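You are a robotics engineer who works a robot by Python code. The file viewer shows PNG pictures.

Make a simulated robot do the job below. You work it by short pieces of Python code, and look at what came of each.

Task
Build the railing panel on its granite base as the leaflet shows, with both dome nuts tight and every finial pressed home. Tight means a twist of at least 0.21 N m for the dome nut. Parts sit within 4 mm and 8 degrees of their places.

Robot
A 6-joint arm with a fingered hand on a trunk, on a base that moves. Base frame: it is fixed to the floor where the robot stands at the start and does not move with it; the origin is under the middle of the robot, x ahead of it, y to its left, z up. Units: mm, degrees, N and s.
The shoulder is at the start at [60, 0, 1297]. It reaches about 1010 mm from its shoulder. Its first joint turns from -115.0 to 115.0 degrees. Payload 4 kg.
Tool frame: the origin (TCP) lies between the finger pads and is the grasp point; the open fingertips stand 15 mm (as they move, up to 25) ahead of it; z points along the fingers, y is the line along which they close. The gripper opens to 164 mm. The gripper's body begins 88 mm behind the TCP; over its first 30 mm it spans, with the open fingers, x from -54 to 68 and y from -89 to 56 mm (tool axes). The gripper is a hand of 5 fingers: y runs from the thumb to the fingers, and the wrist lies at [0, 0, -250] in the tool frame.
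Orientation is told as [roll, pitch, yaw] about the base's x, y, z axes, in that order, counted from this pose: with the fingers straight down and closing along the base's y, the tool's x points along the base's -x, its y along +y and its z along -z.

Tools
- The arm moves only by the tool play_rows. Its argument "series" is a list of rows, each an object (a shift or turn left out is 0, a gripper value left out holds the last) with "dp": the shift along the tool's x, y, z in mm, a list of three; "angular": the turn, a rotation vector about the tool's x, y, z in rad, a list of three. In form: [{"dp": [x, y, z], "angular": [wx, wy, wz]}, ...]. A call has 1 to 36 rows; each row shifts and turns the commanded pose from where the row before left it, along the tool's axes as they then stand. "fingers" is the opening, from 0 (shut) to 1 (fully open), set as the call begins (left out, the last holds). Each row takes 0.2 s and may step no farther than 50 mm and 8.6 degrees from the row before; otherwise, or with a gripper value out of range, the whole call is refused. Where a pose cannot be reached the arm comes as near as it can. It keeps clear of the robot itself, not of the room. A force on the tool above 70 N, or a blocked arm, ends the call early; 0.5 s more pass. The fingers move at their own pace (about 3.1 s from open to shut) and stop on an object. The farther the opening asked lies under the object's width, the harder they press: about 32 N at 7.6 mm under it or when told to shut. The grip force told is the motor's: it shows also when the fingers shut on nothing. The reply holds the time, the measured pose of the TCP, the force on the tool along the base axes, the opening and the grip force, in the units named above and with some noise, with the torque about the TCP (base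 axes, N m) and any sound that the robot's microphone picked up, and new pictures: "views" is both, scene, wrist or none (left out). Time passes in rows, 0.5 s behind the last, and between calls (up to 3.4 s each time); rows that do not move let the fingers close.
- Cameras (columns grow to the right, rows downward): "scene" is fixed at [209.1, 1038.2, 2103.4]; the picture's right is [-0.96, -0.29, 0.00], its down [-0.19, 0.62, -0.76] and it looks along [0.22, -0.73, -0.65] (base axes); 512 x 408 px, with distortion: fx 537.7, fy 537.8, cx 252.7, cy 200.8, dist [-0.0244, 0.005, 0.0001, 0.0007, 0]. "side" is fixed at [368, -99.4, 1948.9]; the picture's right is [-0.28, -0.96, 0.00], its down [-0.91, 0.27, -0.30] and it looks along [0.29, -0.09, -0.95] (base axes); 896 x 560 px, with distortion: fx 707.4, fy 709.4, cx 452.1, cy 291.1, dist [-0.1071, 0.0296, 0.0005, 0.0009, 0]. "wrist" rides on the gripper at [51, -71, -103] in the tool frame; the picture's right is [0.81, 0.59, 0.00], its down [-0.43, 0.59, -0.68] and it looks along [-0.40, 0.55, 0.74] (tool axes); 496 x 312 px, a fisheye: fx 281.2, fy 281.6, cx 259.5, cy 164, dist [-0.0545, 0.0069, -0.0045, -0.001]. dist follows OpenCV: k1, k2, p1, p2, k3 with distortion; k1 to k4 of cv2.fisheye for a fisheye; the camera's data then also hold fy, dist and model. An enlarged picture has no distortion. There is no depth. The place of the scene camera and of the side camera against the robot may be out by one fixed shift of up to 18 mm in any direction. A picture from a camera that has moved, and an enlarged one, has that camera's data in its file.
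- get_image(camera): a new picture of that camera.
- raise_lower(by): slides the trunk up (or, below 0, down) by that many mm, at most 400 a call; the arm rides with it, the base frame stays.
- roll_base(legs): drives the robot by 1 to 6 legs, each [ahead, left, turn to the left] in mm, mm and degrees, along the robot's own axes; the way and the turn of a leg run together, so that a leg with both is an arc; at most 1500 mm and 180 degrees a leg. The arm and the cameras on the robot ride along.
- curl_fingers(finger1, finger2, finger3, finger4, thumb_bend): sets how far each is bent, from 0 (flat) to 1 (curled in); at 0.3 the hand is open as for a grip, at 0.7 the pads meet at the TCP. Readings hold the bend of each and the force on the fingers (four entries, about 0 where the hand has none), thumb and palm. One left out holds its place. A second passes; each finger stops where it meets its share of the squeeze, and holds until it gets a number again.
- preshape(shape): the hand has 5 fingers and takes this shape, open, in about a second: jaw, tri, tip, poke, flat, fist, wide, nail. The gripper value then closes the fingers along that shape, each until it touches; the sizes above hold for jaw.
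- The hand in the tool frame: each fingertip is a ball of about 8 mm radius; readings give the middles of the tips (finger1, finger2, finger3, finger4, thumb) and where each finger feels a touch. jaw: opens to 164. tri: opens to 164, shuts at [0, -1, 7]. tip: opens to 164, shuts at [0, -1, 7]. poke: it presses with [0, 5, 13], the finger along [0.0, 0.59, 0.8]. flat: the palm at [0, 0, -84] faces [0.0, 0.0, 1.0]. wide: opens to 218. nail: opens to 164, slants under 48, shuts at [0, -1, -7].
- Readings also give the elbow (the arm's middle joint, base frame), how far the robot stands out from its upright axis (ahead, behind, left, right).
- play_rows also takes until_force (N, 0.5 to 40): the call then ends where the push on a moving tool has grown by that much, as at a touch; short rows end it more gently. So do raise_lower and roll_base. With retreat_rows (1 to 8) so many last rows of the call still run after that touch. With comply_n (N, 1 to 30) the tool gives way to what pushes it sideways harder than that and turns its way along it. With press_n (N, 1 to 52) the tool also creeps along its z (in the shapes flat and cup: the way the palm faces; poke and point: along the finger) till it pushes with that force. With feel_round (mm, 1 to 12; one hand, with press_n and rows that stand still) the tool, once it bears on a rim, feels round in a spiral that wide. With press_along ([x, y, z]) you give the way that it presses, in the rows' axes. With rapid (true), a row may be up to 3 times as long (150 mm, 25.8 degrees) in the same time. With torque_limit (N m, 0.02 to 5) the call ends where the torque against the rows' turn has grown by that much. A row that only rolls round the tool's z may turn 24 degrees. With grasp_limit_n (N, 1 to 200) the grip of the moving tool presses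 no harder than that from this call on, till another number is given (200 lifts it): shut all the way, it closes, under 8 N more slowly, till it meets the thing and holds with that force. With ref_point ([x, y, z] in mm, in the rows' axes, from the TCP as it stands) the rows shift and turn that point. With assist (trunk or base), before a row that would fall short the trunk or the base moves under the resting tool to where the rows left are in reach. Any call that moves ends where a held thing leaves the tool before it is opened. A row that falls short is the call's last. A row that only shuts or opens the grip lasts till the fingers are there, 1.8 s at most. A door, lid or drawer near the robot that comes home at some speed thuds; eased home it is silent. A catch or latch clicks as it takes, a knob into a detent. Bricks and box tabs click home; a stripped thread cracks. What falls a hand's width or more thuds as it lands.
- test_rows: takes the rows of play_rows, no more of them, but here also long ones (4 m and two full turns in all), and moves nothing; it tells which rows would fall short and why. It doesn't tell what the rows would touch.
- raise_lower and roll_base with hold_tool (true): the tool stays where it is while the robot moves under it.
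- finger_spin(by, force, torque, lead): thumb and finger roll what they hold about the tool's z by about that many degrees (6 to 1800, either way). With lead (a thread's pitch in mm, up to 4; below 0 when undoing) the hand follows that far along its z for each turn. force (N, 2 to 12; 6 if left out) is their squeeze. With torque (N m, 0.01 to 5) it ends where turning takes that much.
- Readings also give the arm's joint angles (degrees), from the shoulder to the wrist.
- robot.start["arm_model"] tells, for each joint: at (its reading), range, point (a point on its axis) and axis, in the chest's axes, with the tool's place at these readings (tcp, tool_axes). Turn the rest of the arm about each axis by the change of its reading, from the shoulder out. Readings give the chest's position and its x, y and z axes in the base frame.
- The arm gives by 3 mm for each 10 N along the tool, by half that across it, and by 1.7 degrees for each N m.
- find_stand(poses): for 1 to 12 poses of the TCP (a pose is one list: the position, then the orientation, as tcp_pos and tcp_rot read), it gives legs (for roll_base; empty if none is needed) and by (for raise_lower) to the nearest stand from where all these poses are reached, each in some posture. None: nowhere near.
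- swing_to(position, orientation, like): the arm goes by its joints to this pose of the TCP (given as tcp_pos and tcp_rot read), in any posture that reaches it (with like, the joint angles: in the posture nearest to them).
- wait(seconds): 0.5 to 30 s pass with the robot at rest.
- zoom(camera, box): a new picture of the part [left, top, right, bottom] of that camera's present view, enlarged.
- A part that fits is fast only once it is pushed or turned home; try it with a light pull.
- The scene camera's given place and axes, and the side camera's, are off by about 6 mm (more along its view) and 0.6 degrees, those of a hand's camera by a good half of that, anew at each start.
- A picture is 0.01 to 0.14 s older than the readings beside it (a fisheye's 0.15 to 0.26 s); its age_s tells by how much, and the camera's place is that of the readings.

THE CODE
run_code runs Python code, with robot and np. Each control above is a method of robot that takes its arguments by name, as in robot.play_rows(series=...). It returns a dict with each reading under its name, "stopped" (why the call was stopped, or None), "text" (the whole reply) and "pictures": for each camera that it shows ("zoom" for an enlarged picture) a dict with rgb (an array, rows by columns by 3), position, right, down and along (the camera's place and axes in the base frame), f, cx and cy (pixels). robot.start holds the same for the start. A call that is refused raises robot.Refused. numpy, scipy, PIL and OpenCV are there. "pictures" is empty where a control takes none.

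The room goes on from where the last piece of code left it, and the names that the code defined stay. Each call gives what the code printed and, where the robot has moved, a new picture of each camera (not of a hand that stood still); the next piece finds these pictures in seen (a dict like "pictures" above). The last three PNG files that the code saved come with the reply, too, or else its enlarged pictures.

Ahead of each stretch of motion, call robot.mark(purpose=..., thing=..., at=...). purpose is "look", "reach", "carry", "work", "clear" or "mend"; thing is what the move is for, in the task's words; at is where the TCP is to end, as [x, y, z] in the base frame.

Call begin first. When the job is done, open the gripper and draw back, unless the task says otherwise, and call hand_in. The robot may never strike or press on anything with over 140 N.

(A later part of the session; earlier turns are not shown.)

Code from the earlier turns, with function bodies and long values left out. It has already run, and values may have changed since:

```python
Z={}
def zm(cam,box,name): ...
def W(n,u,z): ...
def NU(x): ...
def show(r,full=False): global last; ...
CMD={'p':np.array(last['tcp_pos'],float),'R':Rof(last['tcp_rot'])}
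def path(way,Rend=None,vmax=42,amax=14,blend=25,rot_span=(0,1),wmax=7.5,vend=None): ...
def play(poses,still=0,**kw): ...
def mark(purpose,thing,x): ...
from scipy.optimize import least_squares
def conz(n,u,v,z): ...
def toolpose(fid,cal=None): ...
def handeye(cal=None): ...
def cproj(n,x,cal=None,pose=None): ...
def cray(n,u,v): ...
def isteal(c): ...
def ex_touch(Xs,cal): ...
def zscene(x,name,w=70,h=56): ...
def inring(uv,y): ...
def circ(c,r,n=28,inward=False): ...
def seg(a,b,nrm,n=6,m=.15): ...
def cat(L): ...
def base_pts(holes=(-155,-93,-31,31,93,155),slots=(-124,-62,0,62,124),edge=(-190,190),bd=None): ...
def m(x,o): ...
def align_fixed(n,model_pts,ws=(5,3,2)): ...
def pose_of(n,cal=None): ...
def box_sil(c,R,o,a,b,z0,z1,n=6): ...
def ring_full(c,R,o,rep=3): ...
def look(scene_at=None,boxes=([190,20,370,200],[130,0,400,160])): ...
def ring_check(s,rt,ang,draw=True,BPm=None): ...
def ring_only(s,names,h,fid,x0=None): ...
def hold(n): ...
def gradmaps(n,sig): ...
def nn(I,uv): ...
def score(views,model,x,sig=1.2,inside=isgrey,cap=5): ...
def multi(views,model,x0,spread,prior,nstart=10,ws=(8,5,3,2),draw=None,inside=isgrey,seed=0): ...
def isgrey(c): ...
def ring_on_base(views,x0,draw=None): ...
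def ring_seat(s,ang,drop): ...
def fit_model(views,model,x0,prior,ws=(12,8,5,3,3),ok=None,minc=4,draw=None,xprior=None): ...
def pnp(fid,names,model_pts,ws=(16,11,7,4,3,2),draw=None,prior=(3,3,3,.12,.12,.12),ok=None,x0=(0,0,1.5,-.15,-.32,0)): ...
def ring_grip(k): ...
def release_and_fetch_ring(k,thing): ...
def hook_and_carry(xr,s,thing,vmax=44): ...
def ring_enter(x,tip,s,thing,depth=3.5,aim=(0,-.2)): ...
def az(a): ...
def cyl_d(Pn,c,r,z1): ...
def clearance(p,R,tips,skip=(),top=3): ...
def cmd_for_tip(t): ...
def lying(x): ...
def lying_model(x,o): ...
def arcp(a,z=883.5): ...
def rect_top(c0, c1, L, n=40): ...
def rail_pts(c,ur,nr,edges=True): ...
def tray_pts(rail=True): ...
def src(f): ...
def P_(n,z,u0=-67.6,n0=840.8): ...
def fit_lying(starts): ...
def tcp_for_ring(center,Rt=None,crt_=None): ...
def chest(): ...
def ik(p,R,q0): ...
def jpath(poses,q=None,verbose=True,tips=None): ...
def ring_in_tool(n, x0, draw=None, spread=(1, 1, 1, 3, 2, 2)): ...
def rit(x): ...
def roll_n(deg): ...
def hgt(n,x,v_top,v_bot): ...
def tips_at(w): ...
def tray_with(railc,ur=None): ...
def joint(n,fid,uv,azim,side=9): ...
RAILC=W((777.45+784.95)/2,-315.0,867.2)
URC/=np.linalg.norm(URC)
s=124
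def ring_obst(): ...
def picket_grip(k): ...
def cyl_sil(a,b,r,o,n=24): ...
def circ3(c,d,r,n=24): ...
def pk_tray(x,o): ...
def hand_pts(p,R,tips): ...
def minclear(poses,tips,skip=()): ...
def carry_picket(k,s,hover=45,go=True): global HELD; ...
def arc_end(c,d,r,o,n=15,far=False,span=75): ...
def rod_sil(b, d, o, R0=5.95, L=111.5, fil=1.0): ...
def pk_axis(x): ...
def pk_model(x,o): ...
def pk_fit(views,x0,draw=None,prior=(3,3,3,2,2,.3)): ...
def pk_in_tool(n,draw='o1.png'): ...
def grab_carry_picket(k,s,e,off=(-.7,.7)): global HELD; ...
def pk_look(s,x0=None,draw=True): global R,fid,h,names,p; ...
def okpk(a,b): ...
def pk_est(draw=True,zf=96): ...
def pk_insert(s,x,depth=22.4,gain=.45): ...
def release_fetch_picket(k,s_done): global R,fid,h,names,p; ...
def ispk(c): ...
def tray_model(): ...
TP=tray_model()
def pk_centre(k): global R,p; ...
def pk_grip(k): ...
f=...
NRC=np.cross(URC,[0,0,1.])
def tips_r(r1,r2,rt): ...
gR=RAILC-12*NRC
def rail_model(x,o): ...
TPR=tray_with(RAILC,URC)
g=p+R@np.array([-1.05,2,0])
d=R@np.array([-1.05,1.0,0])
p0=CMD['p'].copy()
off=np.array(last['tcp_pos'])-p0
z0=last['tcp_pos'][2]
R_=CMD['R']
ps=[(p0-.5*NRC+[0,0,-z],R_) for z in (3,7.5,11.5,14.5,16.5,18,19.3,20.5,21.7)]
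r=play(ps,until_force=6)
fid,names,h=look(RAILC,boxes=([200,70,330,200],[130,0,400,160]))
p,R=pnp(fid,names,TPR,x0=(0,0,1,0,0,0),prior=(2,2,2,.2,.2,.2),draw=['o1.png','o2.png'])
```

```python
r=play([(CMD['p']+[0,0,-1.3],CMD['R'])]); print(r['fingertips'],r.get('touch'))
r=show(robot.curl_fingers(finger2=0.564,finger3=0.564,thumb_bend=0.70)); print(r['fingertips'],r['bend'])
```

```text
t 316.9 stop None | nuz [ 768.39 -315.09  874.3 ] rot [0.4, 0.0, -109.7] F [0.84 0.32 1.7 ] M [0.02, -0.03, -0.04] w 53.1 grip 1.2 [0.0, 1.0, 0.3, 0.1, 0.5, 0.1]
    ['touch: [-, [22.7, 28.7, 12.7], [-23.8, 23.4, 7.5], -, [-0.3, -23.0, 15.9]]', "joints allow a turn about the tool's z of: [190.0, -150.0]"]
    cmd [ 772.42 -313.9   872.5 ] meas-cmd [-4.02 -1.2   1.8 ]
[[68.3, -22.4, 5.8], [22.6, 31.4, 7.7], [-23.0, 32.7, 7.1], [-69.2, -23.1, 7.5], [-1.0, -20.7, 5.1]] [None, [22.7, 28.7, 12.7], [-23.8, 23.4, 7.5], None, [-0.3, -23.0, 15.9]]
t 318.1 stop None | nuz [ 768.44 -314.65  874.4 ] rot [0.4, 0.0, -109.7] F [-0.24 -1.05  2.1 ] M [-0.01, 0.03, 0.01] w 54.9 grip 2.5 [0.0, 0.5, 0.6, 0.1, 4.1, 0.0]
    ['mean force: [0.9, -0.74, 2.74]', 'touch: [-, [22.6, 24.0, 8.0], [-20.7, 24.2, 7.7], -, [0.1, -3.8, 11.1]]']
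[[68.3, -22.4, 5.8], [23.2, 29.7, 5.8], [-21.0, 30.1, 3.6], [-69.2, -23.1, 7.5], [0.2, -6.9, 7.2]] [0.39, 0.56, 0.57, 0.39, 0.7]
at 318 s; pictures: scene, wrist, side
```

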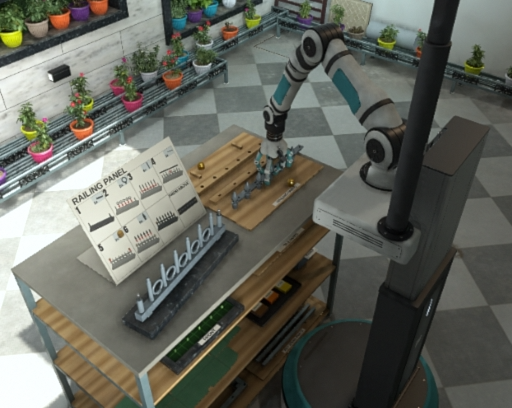

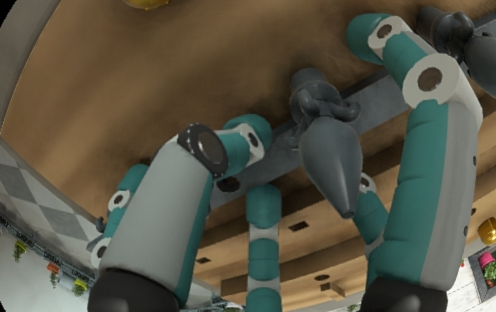

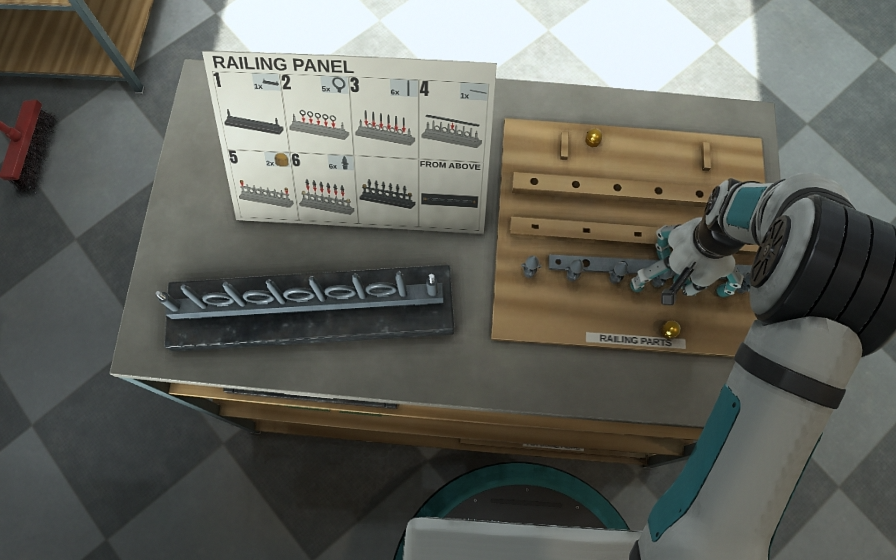

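```python
r=show(robot.wait(seconds=0.5)); print(r['fingertips'],r['bend'])
fid,names,h=look(RAILC,boxes=([200,90,330,220],[130,0,400,160]))
p,R=pnp(fid,names,TPR,x0=(1,0,0,0,0,0),prior=(2,2,2,.2,.2,.2),draw=['o1.png','o2.png'])
print('tool',NU(p),'rail in tool',R.T@(RAILC-p), np.degrees(R.T@URC))
zscene(RAILC,'hz',w=44,h=36)
```

```text
t 318.6 stop None | nuz [ 769.86 -315.29  876.4 ] rot [0.5, -0.1, -109.7] F [ 0.7  -1.02  5.2 ] M [-0.15, -0.07, -0.03] w 54.8 grip 4.2 [0.0, 0.4, 5.8, 0.1, 2.4, 0.1]
    ['mean force: [-0.8, -0.4, 3.23]', 'touch: [-, -, [-23.0, 26.7, 13.5], -, [0.5, -1.7, 8.9]]']
[[68.3, -22.4, 5.8], [22.3, 29.9, 6.7], [-22.9, 29.7, 7.7], [-69.2, -23.1, 7.5], [0.2, -6.9, 7.2]] [0.39, 0.55, 0.56, 0.39, 0.7]
f88 pnp d [ 0.37 -0.08 -2.16] [ 0.13 -0.06 -0.07] [31, 45] 0.45 [0.2  0.31 0.33]
tool [ 769.36 -314.8   874.31] rail in tool [-0.38 11.77  7.22] [57.3  -0.25  0.02]
at 319 s; pictures: scene, wrist, side, o1.png, o2.png, hz.png
```

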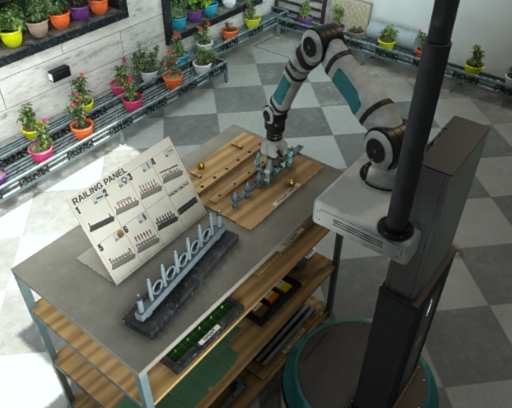

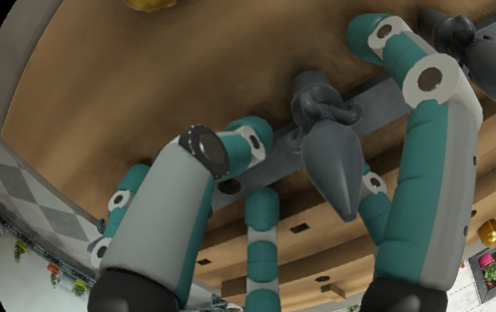

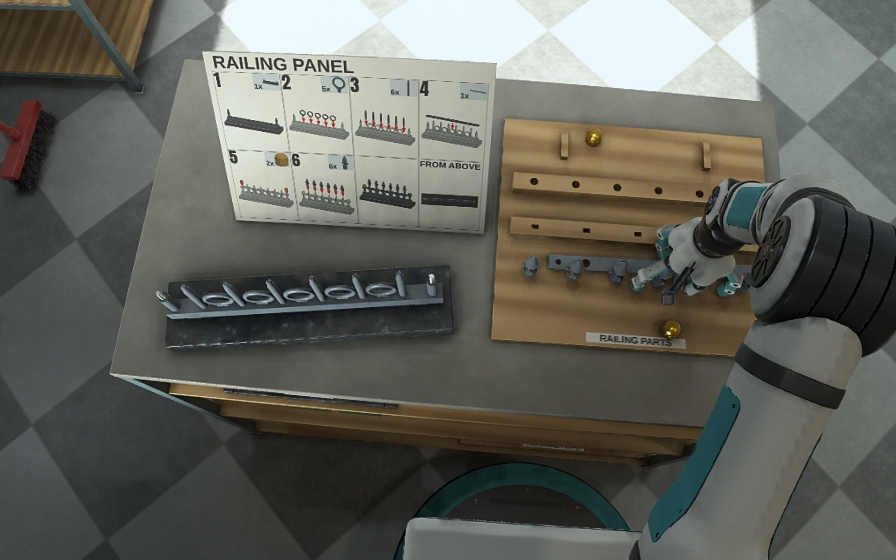

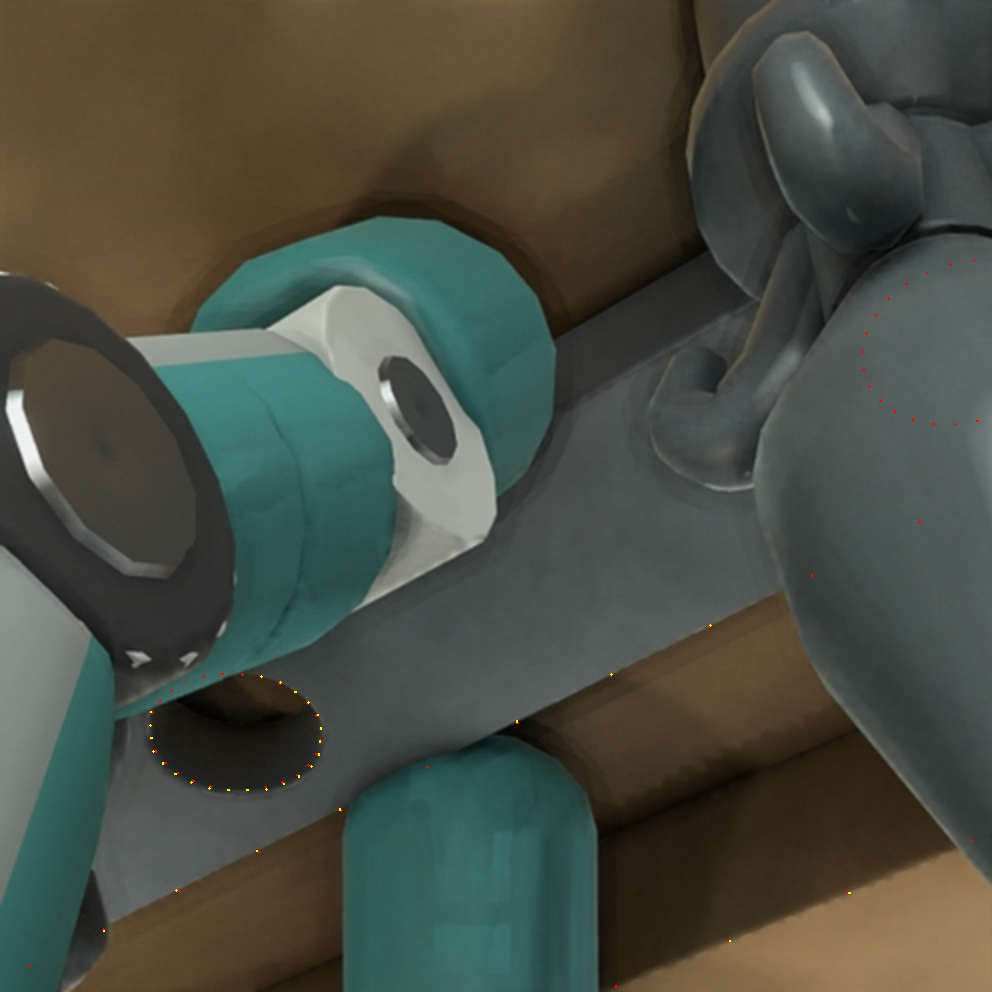

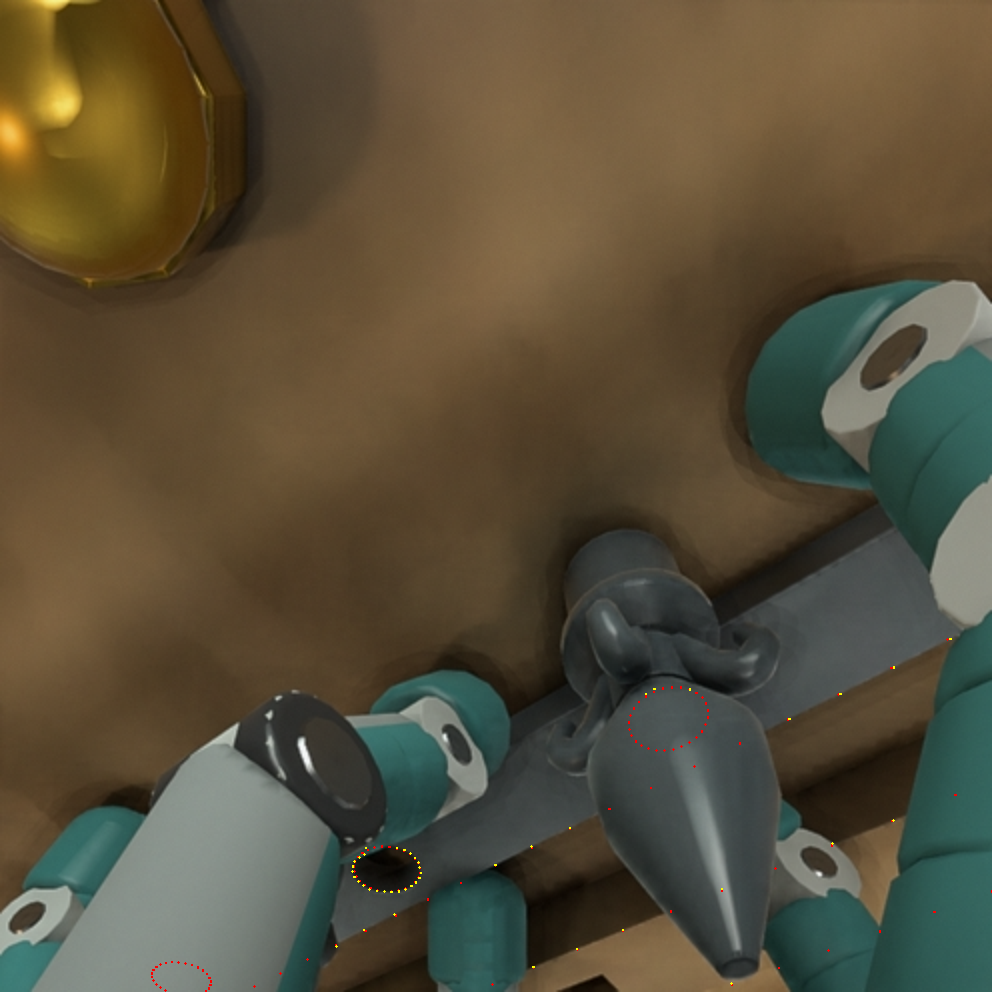

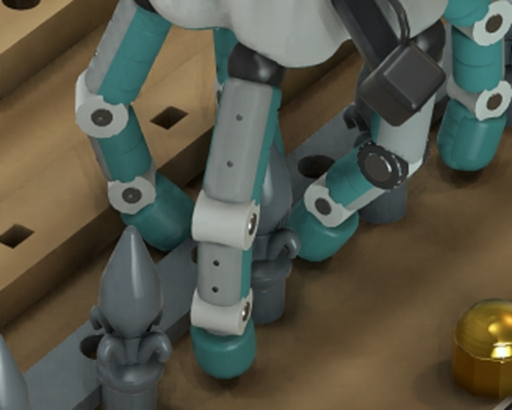

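```python
r=show(robot.curl_fingers(finger2=0.59,finger3=0.59,thumb_bend=0.722)); print(r['fingertips'],r['bend'])
fid,names,h=look(None,boxes=([200,90,330,220],[130,0,400,160]))
p,R=pnp(fid,names,TPR,x0=(1,0,0,0,0,0),prior=(2,2,2,.2,.2,.2),draw=['o1.png','o2.png'])
print('tool',NU(p),'rail in tool',R.T@(RAILC-p), np.degrees(R.T@URC))
```

```text
t 319.6 stop None | nuz [ 773.02 -316.03  877.9 ] rot [0.7, 0.0, -109.5] F [ 3.8  -0.17  7.2 ] M [0.01, -0.07, 0.09] w 55.4 grip 13.2 [0.0, 6.7, 6.6, 0.1, 13.6, 0.1]
    ['mean force: [1.86, -2.14, 6.13]', 'touch: [-, [15.8, 18.5, 12.2], [-17.8, 18.2, 12.7], -, [-0.5, -3.7, 12.9]]']
[[68.3, -22.4, 5.8], [15.4, 22.3, 5.7], [-15.8, 23.4, 5.0], [-69.2, -23.1, 7.5], [-0.1, -4.4, 3.0]] [0.39, 0.6, 0.61, 0.39, 0.68]
f89 pnp d [ 3.13 -2.33 -3.52] [ 0.09 -0.01 -0.07] [19, 36] 0.4 [0.2  0.37 0.38]
tool [ 774.95 -317.53  874.98] rail in tool [2.42 6.2  7.86] [57.3  -0.16  0.01]
at 320 s; pictures: scene, wrist, side, w89_1.png, o1.png, o2.png
```

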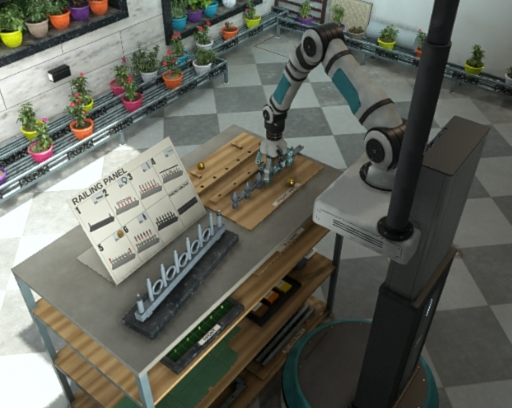

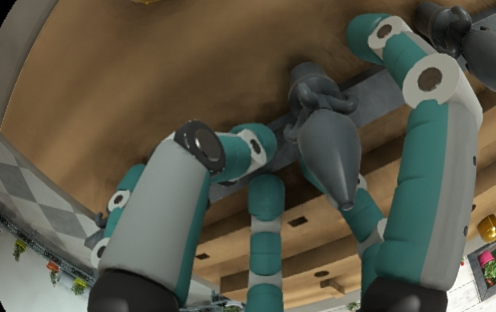

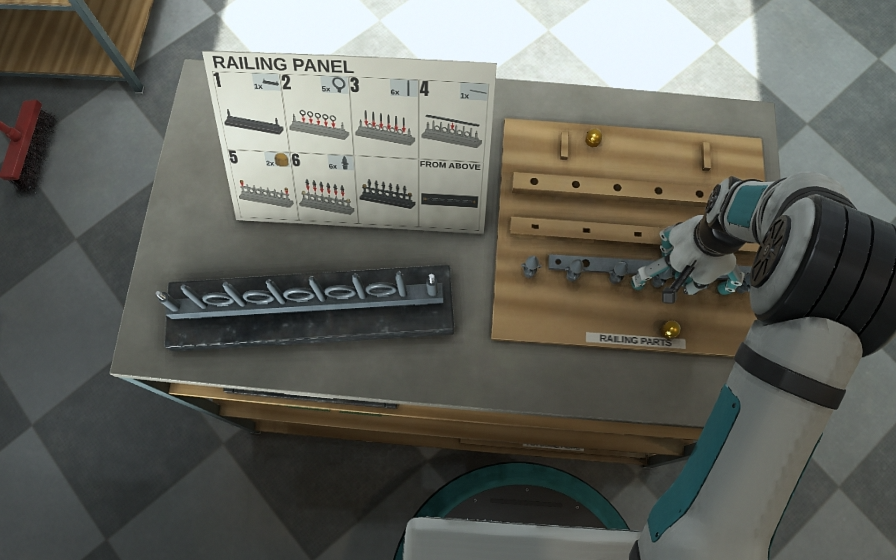

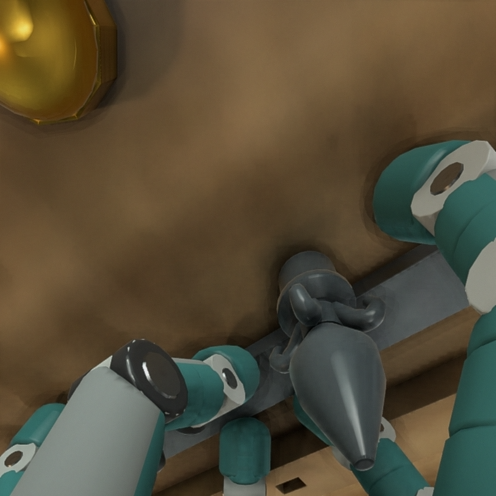

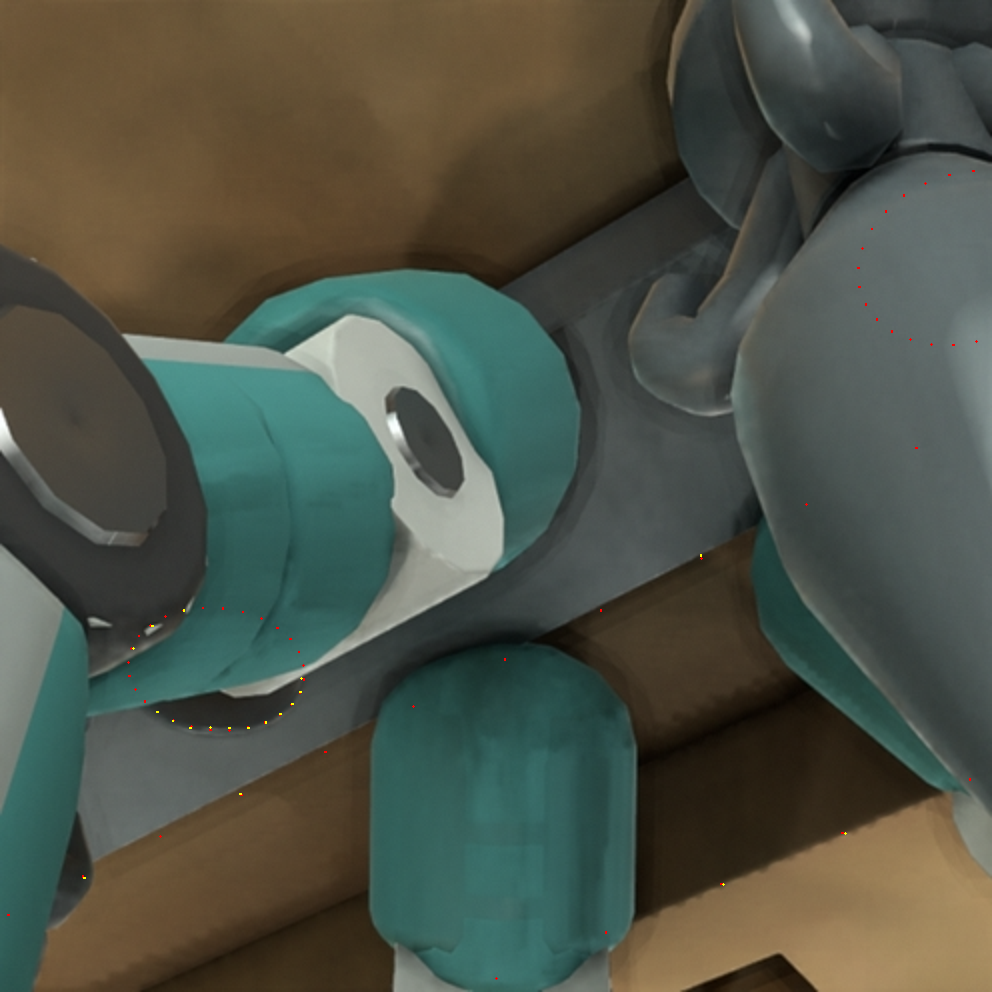

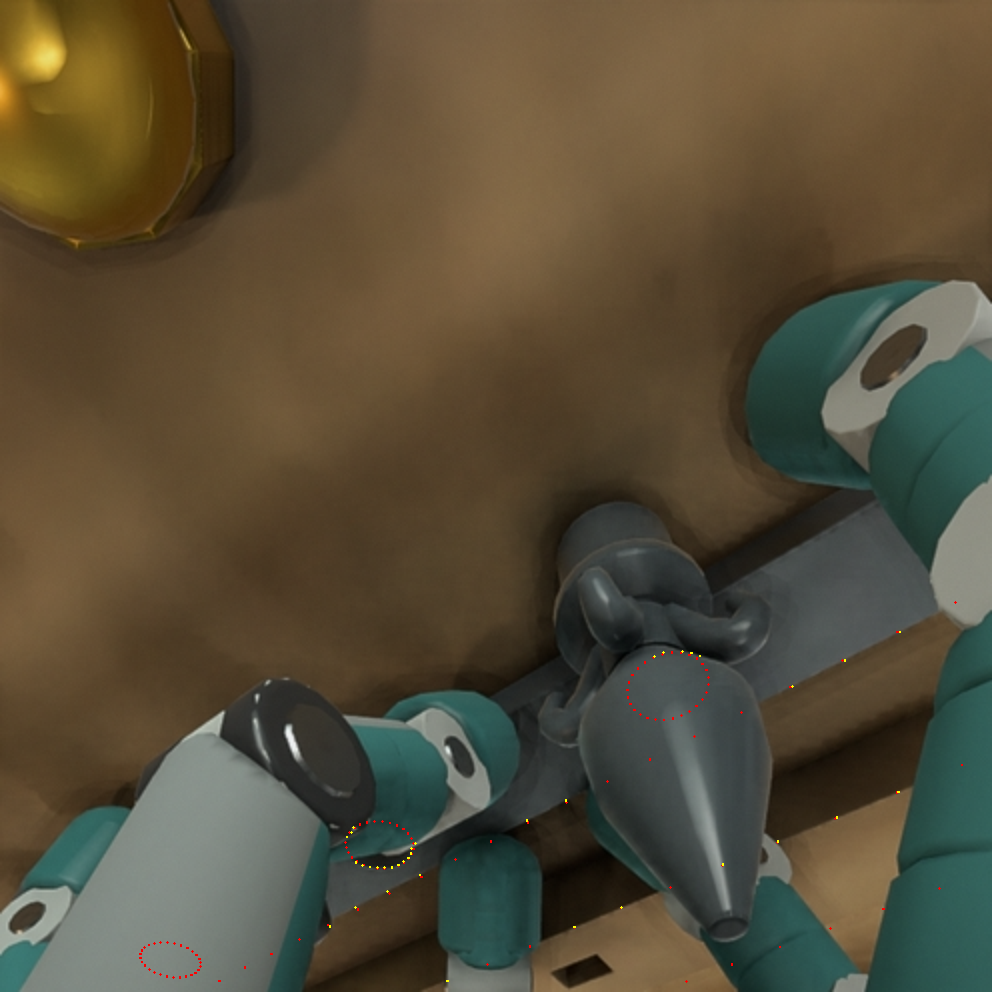

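```python
r=show(robot.wait(seconds=0.5)); print(r['fingertips'],r['bend'])
fid,names,h=look(None,boxes=([200,90,330,220],[130,0,400,160]))
p,R=pnp(fid,names,TPR,x0=(1,0,0,0,0,0),prior=(3,3,3,.2,.2,.2),draw=['o1.png','o2.png'])
print('tool',NU(p),'rail in tool',R.T@(RAILC-p), np.degrees(R.T@URC))
zscene(RAILC,'hz',w=44,h=36)
```

```text
t 320.1 stop None | nuz [ 773.02 -316.03  877.9 ] rot [0.7, 0.0, -109.5] F [ 3.91 -1.31  7.7 ] M [-0.02, -0.07, 0.08] w 55.4 grip 13.4 [0.0, 6.7, 6.6, 0.0, 13.3, 0.1]
    ['mean force: [3.54, -2.04, 7.88]', 'touch: [-, [15.6, 17.9, 12.0], [-18.1, 19.5, 12.9], -, [-0.6, -3.3, 11.5]]']
[[68.3, -22.4, 5.8], [15.4, 22.3, 5.7], [-15.8, 23.4, 5.0], [-69.2, -23.1, 7.5], [-0.1, -4.4, 3.0]] [0.39, 0.6, 0.61, 0.39, 0.68]
f90 pnp d [ 5.59 -2.79 -5.09] [-0.    0.03  0.05] [19, 41] 0.5 [0.15 0.2  0.25]
tool [ 777.41 -317.99  873.45] rail in tool [2.92 3.77 6.29] [57.3  -0.01 -0.07]
at 320 s; pictures: scene, wrist, side, o1.png, o2.png, hz.png
```

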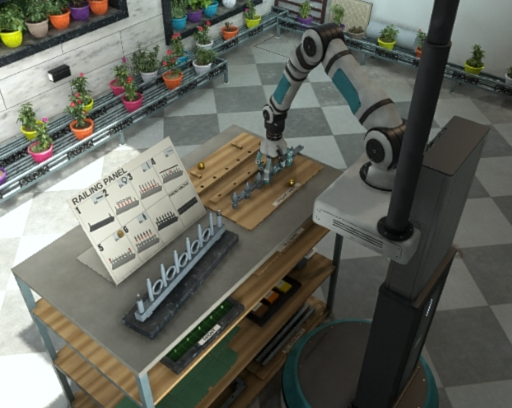

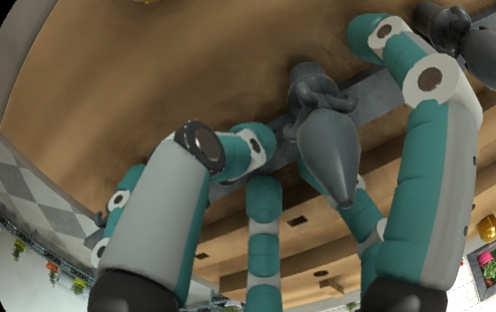

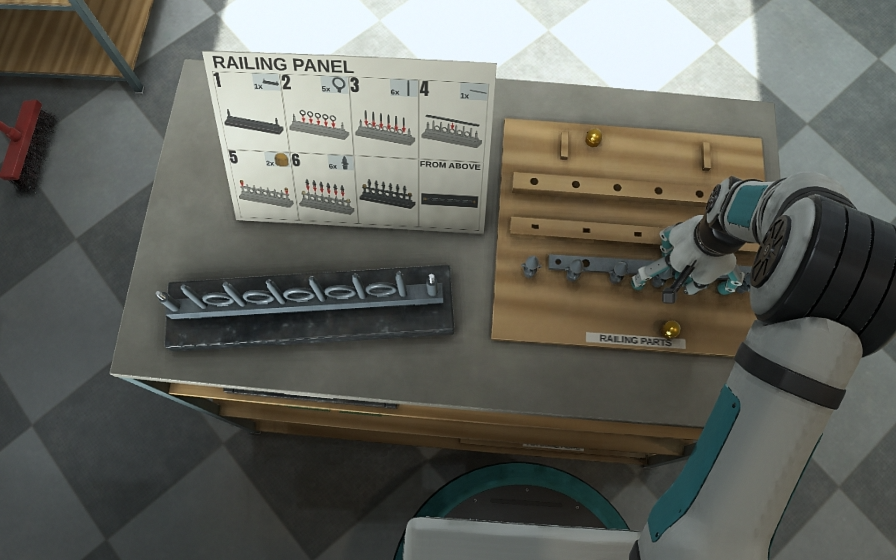

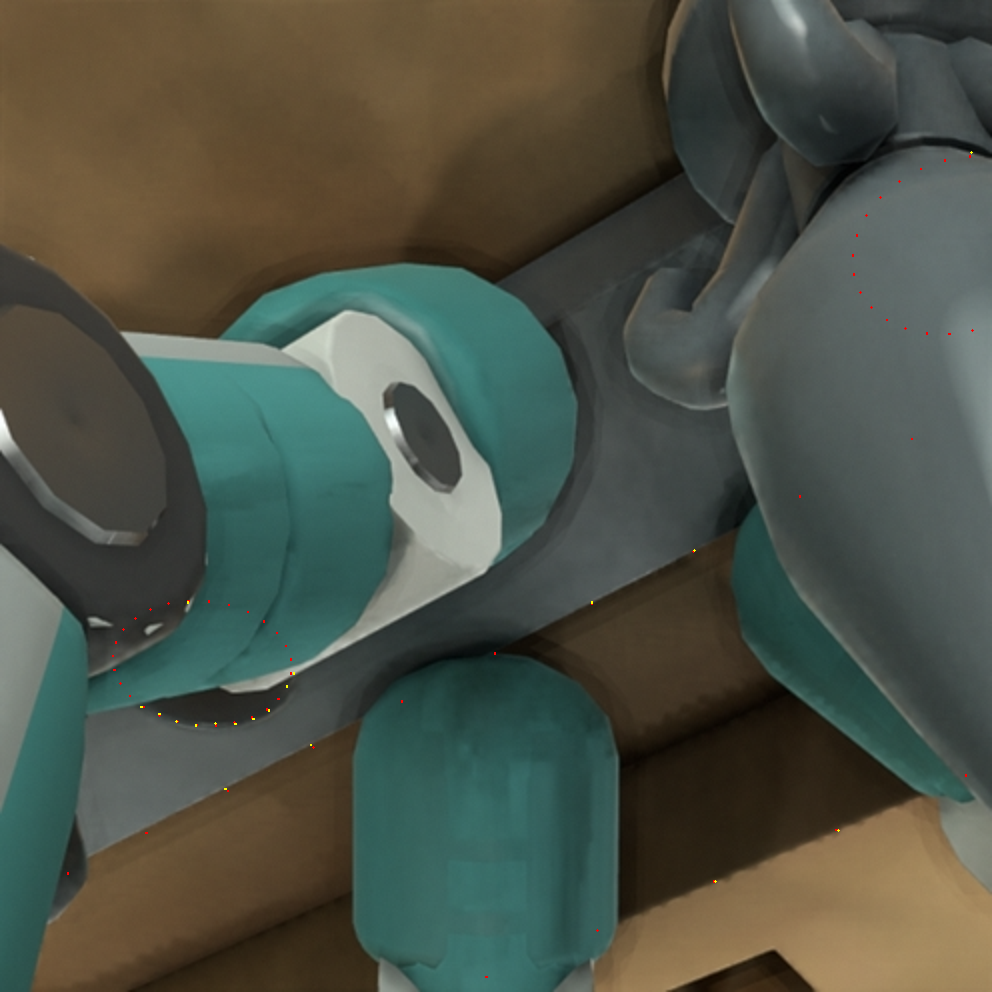

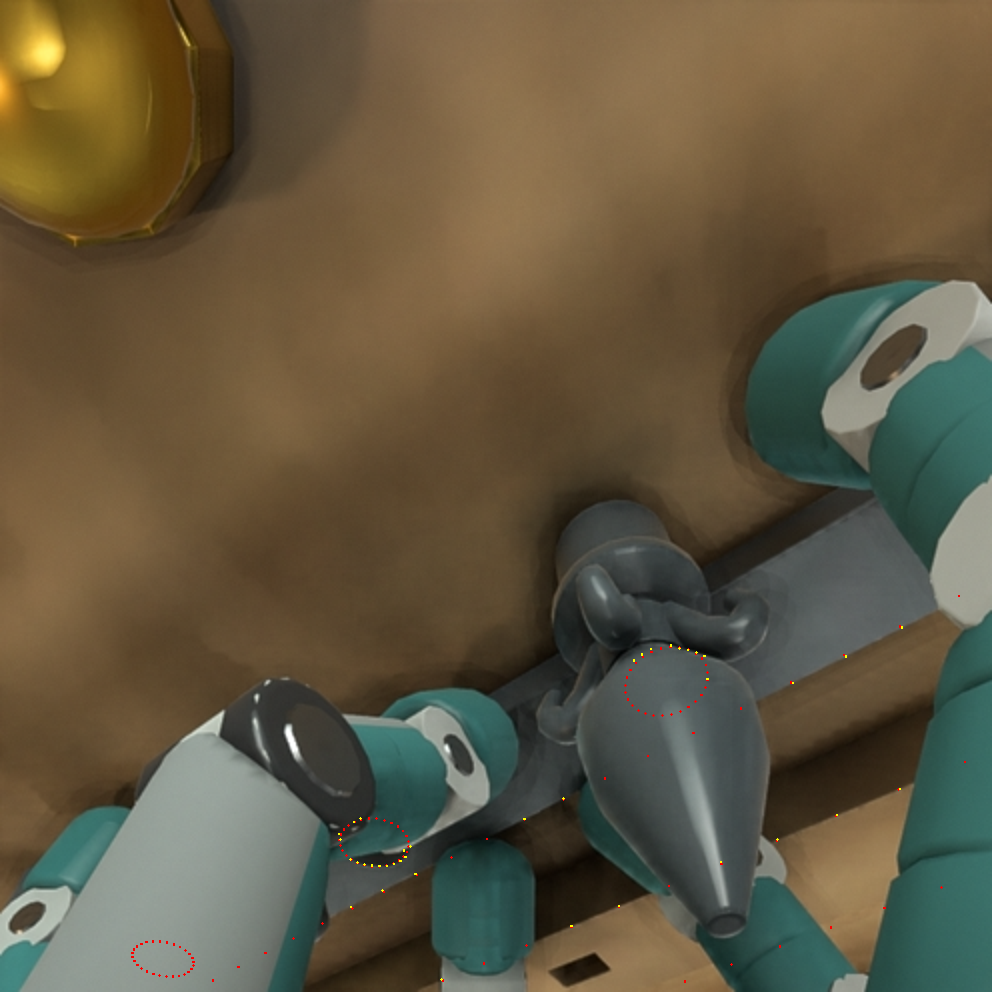

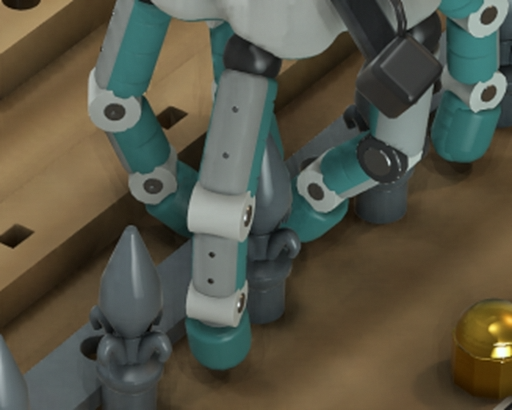

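```python
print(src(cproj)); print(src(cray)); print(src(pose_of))
hp,hR=handeye()
p88,R88=toolpose('f88'); 
def ray_(name,uv,R_): 
    z=Z[name]; return None
P_tip=conz('w88_1',np.array([738,966])/2,933.0); P_hole=conz('w88_1',np.array([387,869])/2,867.2); P_b=conz('w88_1',np.array([622,530])/2,860)
print(NU(P_tip),NU(P_hole),NU(P_b))
def f(x):
    uv,_=cproj('w90_1',np.array([P_tip,P_hole,P_b]),pose=(p88+x+R88@hp,R88@hR)); return (uv-np.array([[726,920],[375,842],[612,502]])/2).ravel()
s=least_squares(f,[0,0,0]); print(NU(s.x),s.fun)
```

```text
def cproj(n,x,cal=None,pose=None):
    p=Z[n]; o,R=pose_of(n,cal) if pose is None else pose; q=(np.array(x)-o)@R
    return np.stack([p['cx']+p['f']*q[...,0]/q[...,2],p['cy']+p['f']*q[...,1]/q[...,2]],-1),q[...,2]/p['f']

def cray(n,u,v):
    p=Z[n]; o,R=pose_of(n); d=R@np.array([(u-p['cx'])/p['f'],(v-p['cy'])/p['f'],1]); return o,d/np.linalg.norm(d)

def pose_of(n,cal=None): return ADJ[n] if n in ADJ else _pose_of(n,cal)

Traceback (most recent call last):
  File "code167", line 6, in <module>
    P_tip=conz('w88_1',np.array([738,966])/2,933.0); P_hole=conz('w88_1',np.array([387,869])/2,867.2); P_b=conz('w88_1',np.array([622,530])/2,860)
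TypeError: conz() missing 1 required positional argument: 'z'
at 320 s; pictures: none, as the robot has not moved
```

```python
P_tip=conz('w88_1',738/2,966/2,933.0); P_hole=conz('w88_1',387/2,869/2,867.2); P_b=conz('w88_1',622/2,530/2,860)
print(NU(P_tip),NU(P_hole),NU(P_b))
def f(x):
    uv,_=cproj('w90_1',np.array([P_tip,P_hole,P_b]),pose=(p88+x+R88@hp,R88@hR)); return (uv-np.array([[726,920],[375,842],[612,502]])/2).ravel()
s=least_squares(f,[0,0,0]); print(NU(s.x),s.fun)
zm('side',[520,230,820,330],'sd_rail')
zscene(W(757,-140,890),'hz2',w=60,h=48)
```

```text
[ 757.15 -279.85  933.  ] [ 781.93 -345.88  867.2 ] [ 750.29 -275.44  860.  ]
[ 4.01 -0.94  2.19] [-1.02 -0.35  1.8   2.91  0.38 -1.58]
at 320 s; pictures: sd_rail.png, hz2.png
```

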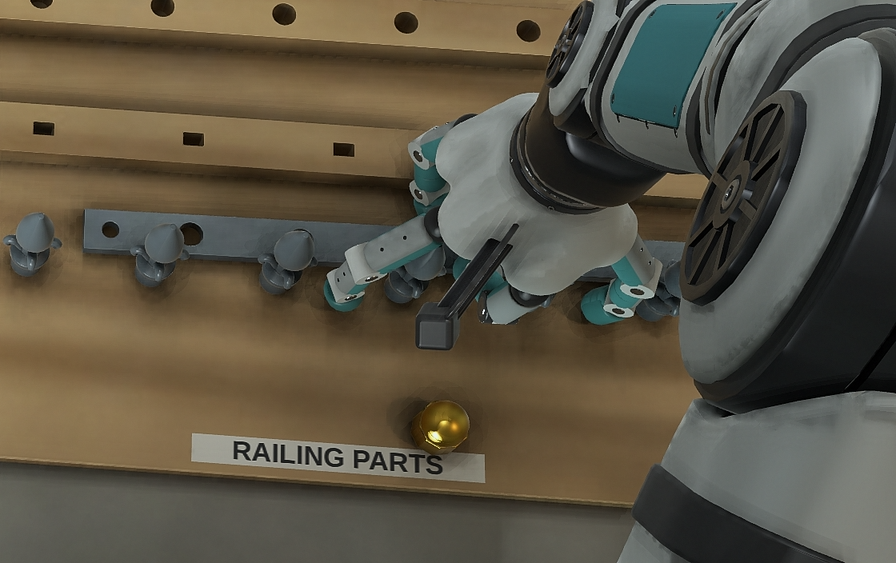

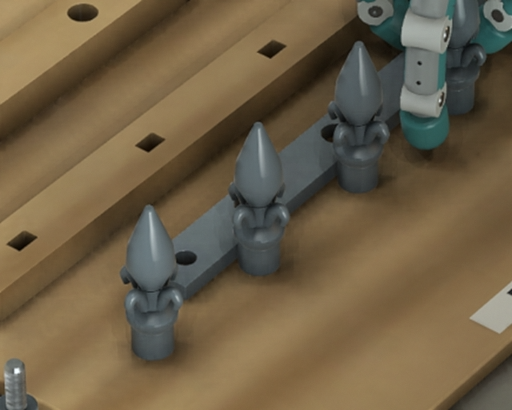

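```python
mark('mend','top rail',gR+6.8*NRC)
r=show(robot.curl_fingers(thumb_bend=0.642)); print(r['fingertips'],r['bend'])
p0=CMD['p'].copy(); R_=CMD['R']
ps=[(p0+a*NRC+[0,0,z],R_) for a,z in ((2,3.5),(5,4.5),(6.8,3),(6.8,0.5),(6.8,-2),(6.8,-3.8))]
r=play(ps,still=2); print(r['fingertips'],r['bend'])
fid,names,h=look(None,boxes=([200,90,330,220],[130,0,400,160]))
zscene(RAILC,'hz',w=44,h=36)
```

```text
t 321.4 stop None | nuz [ 771.32 -315.49  874.3 ] rot [0.7, -0.1, -109.7] F [2.5  0.73 2.3 ] M [-0.02, -0.1, 0.03] w 53.8 grip 2.8 [0.1, 2.9, 1.9, 0.0, 0.4, 0.0]
    ['mean force: [2.64, -0.89, 4.54]', 'touch: [-, [14.7, 19.4, 10.6], [-18.1, 18.3, 7.4], -, [0.3, -6.1, 8.0]]']
[[68.3, -22.4, 5.8], [13.5, 25.9, 7.8], [-17.8, 23.7, 4.8], [-69.2, -23.1, 7.5], [-0.5, -11.6, 4.0]] [0.39, 0.6, 0.6, 0.39, 0.66]
t 322.6 stop stopped in row 4: the held thing left the tool; the commanded pose is now the measured one | nuz [ 775.87 -316.24  877.  ] rot [0.3, 0.0, -109.7] F [ 0.27 -0.43  0.3 ] M [0.0, 0.04, 0.01] w 52.8 grip 0.0 [0.0, 0.1, 0.1, 0.0, 0.1, 0.1]
    ["joints allow a turn about the tool's z of: [190.0, -150.0]", 'stopped in row 4: the held thing left the tool; the commanded pose is now the measured one']
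    cmd [ 775.87 -316.24  877.  ] meas-cmd [0. 0. 0.]
[[68.3, -22.4, 5.8], [18.4, 25.3, 6.7], [-17.5, 25.4, 7.4], [-69.2, -23.1, 7.5], [-0.4, -21.3, 7.3]] [0.39, 0.59, 0.59, 0.39, 0.64]
at 323 s; pictures: scene, wrist, side, w91_0.png, w91_1.png, hz.png
```

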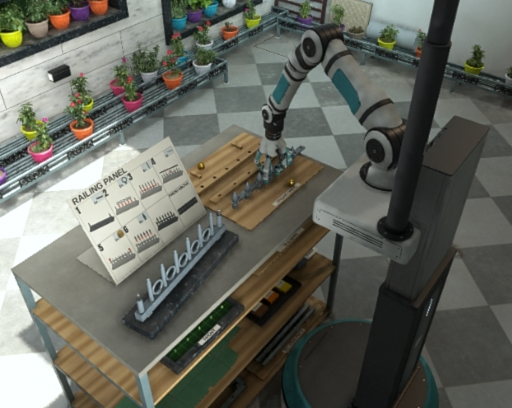

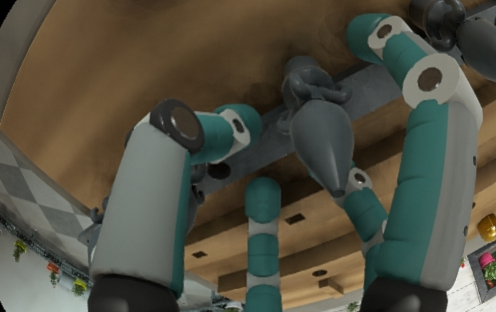

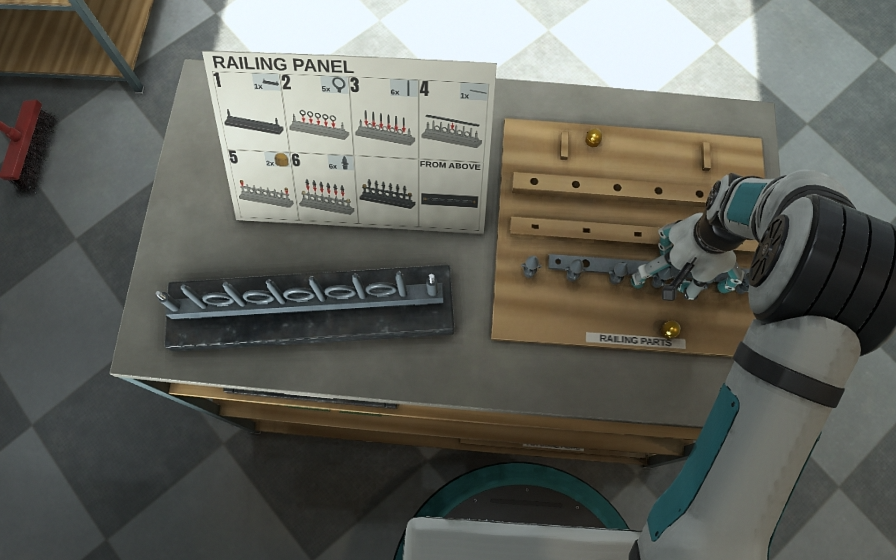

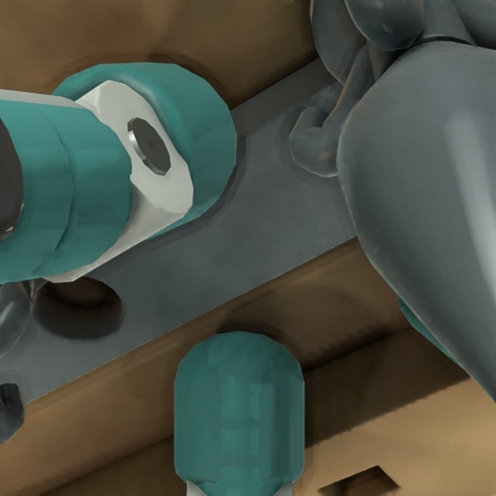

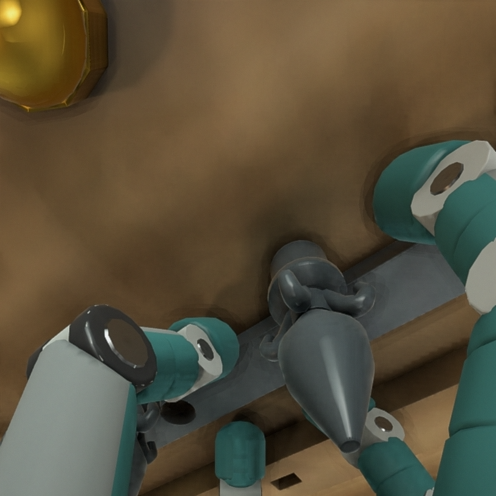

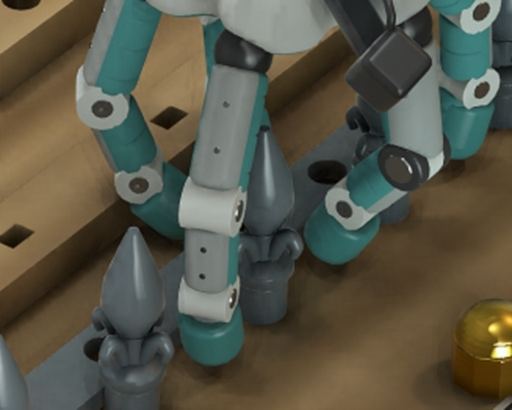

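```python
def f(x):
    uv,_=cproj('w91_1',np.array([P_tip,P_hole,P_b]),pose=(p88+x+R88@hp,R88@hR)); return (uv-np.array([[349.5,445.5],[178,411],[298,241]])).ravel()
s=least_squares(f,[0,0,0]); print('manual tool',NU(p88+s.x),s.fun)
p,R=pnp(fid,names,TPR,x0=(1,0,0,0,0,0),prior=(1,1,1,.2,.2,.2),draw=['o1.png','o2.png'])
print('tool',NU(p),'rail in tool',R.T@(RAILC-p), np.degrees(R.T@URC))
xr,i=fit_model(names,rail_model,[781.2,-315,1.08],[2,2,.3],ws=(6,4,2),ok=lambda a,b:~isteal(a)&~isteal(b)); print(xr,i)
```

```text
manual tool [ 777.38 -315.13  877.46] [-1.44 -0.99  3.79  6.02 -0.37 -2.79]
f91 pnp d [ 5.59 -1.1  -1.23] [ 0.2  -0.02 -0.13] [36, 46] 0.49 [0.11 0.17 0.23]
tool [ 780.6  -316.28  876.92] rail in tool [1.25 0.58 9.72] [57.29 -0.35  0.14]
[ 781.04 -314.98    1.28] {'n': [38, 41], 'med': 0.53, 'sd': array([0.05, 0.06, 0.1 ])}
at 323 s; pictures: o1.png, o2.png
```

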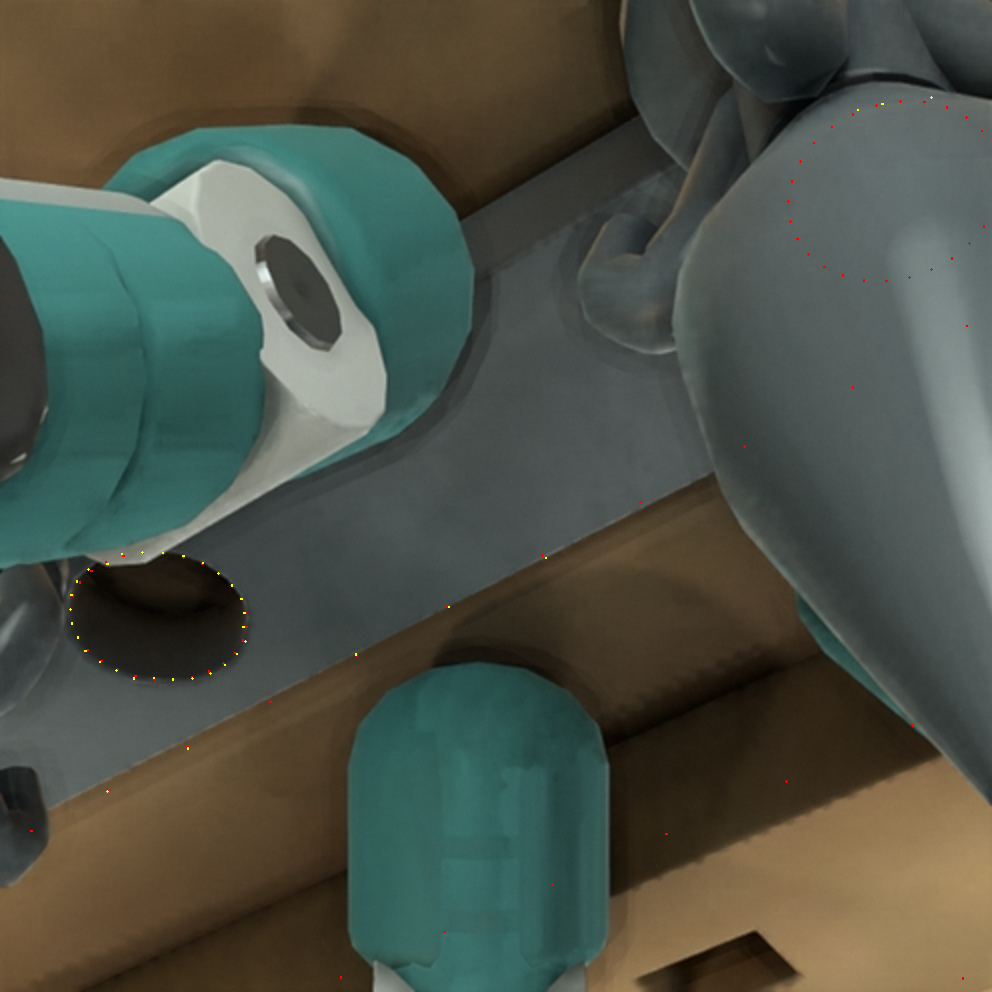

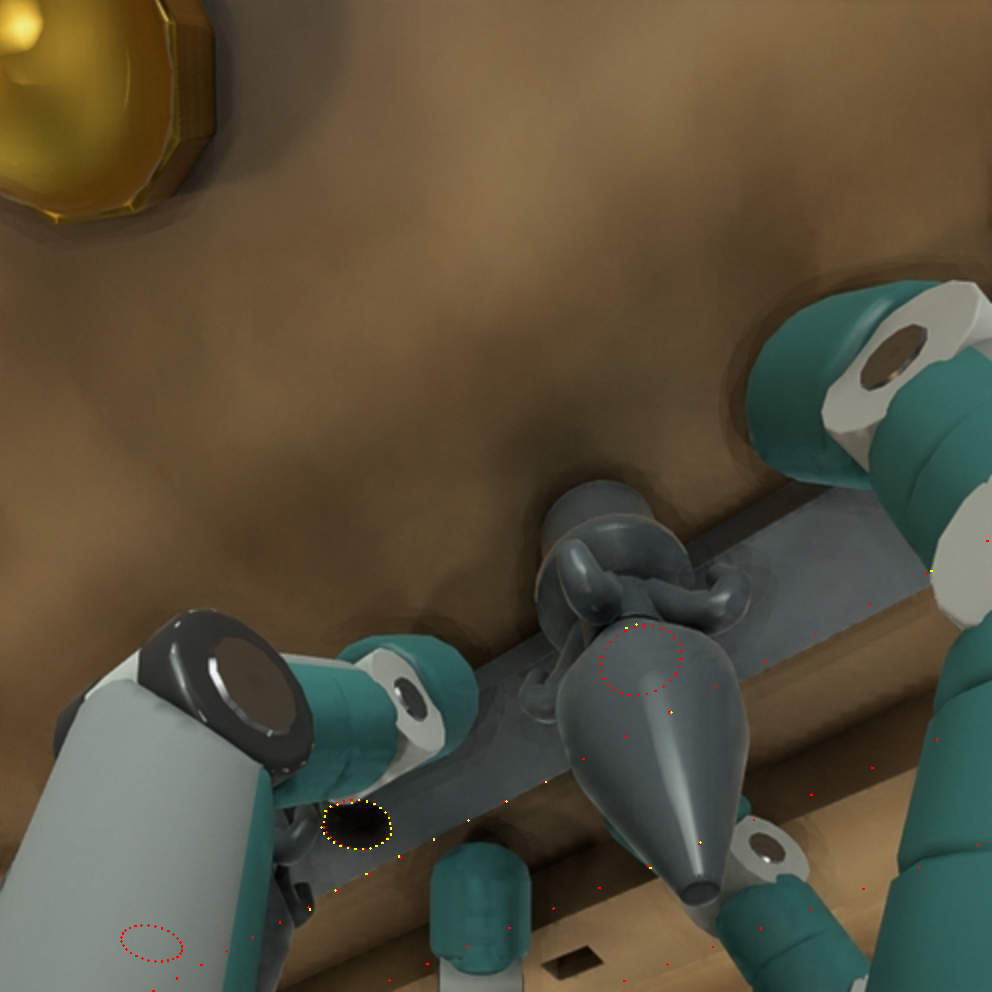

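```python
from PIL import Image
old=Z['sd_rail']['rgb'].copy(); Z['sd_rail_old']=Z['sd_rail']
zm('side',[520,230,820,330],'sd_rail')
new=Z['sd_rail']['rgb']
a=old[180:320,0:360]; b=new[180:320,0:360]
im=np.vstack([a,b,np.clip(np.abs(a.astype(int)-b)*4,0,255).astype(np.uint8)])
Image.fromarray(im).resize((im.shape[1]*3,im.shape[0]*3),Image.LANCZOS).save('o3.png')
p,R=pnp(fid,names,TP,x0=NU(np.zeros(3))*0 if False else (1.5,0,0,0,0,0),prior=(1,1,1,.15,.15,.15),draw=['o1.png','o2.png'])
print('tool',NU(p))
xr,i=fit_model(names,rail_model,[778.5,-315,.5],[3,2,1],ws=(16,10,6,4,2),ok=lambda a,b:~isteal(a)&~isteal(b),draw=['o1.png']); print(xr,i)
print(NU(conz('w91_1',349.5,445.5,933.0)))
```

```text
f91 pnp d [ 0.55 -0.22 -0.6 ] [ 0.03  0.   -0.03] [3, 8] 0.45 [0.61 0.87 0.68]
tool [ 775.55 -315.41  877.55]
[ 775.71 -314.8     3.14] {'n': [39, 44], 'med': 0.59, 'sd': array([0.05, 0.06, 0.09])}
[ 756.11 -280.03  933.  ]
at 323 s; pictures: o3.png, o2.png, o1.png
```

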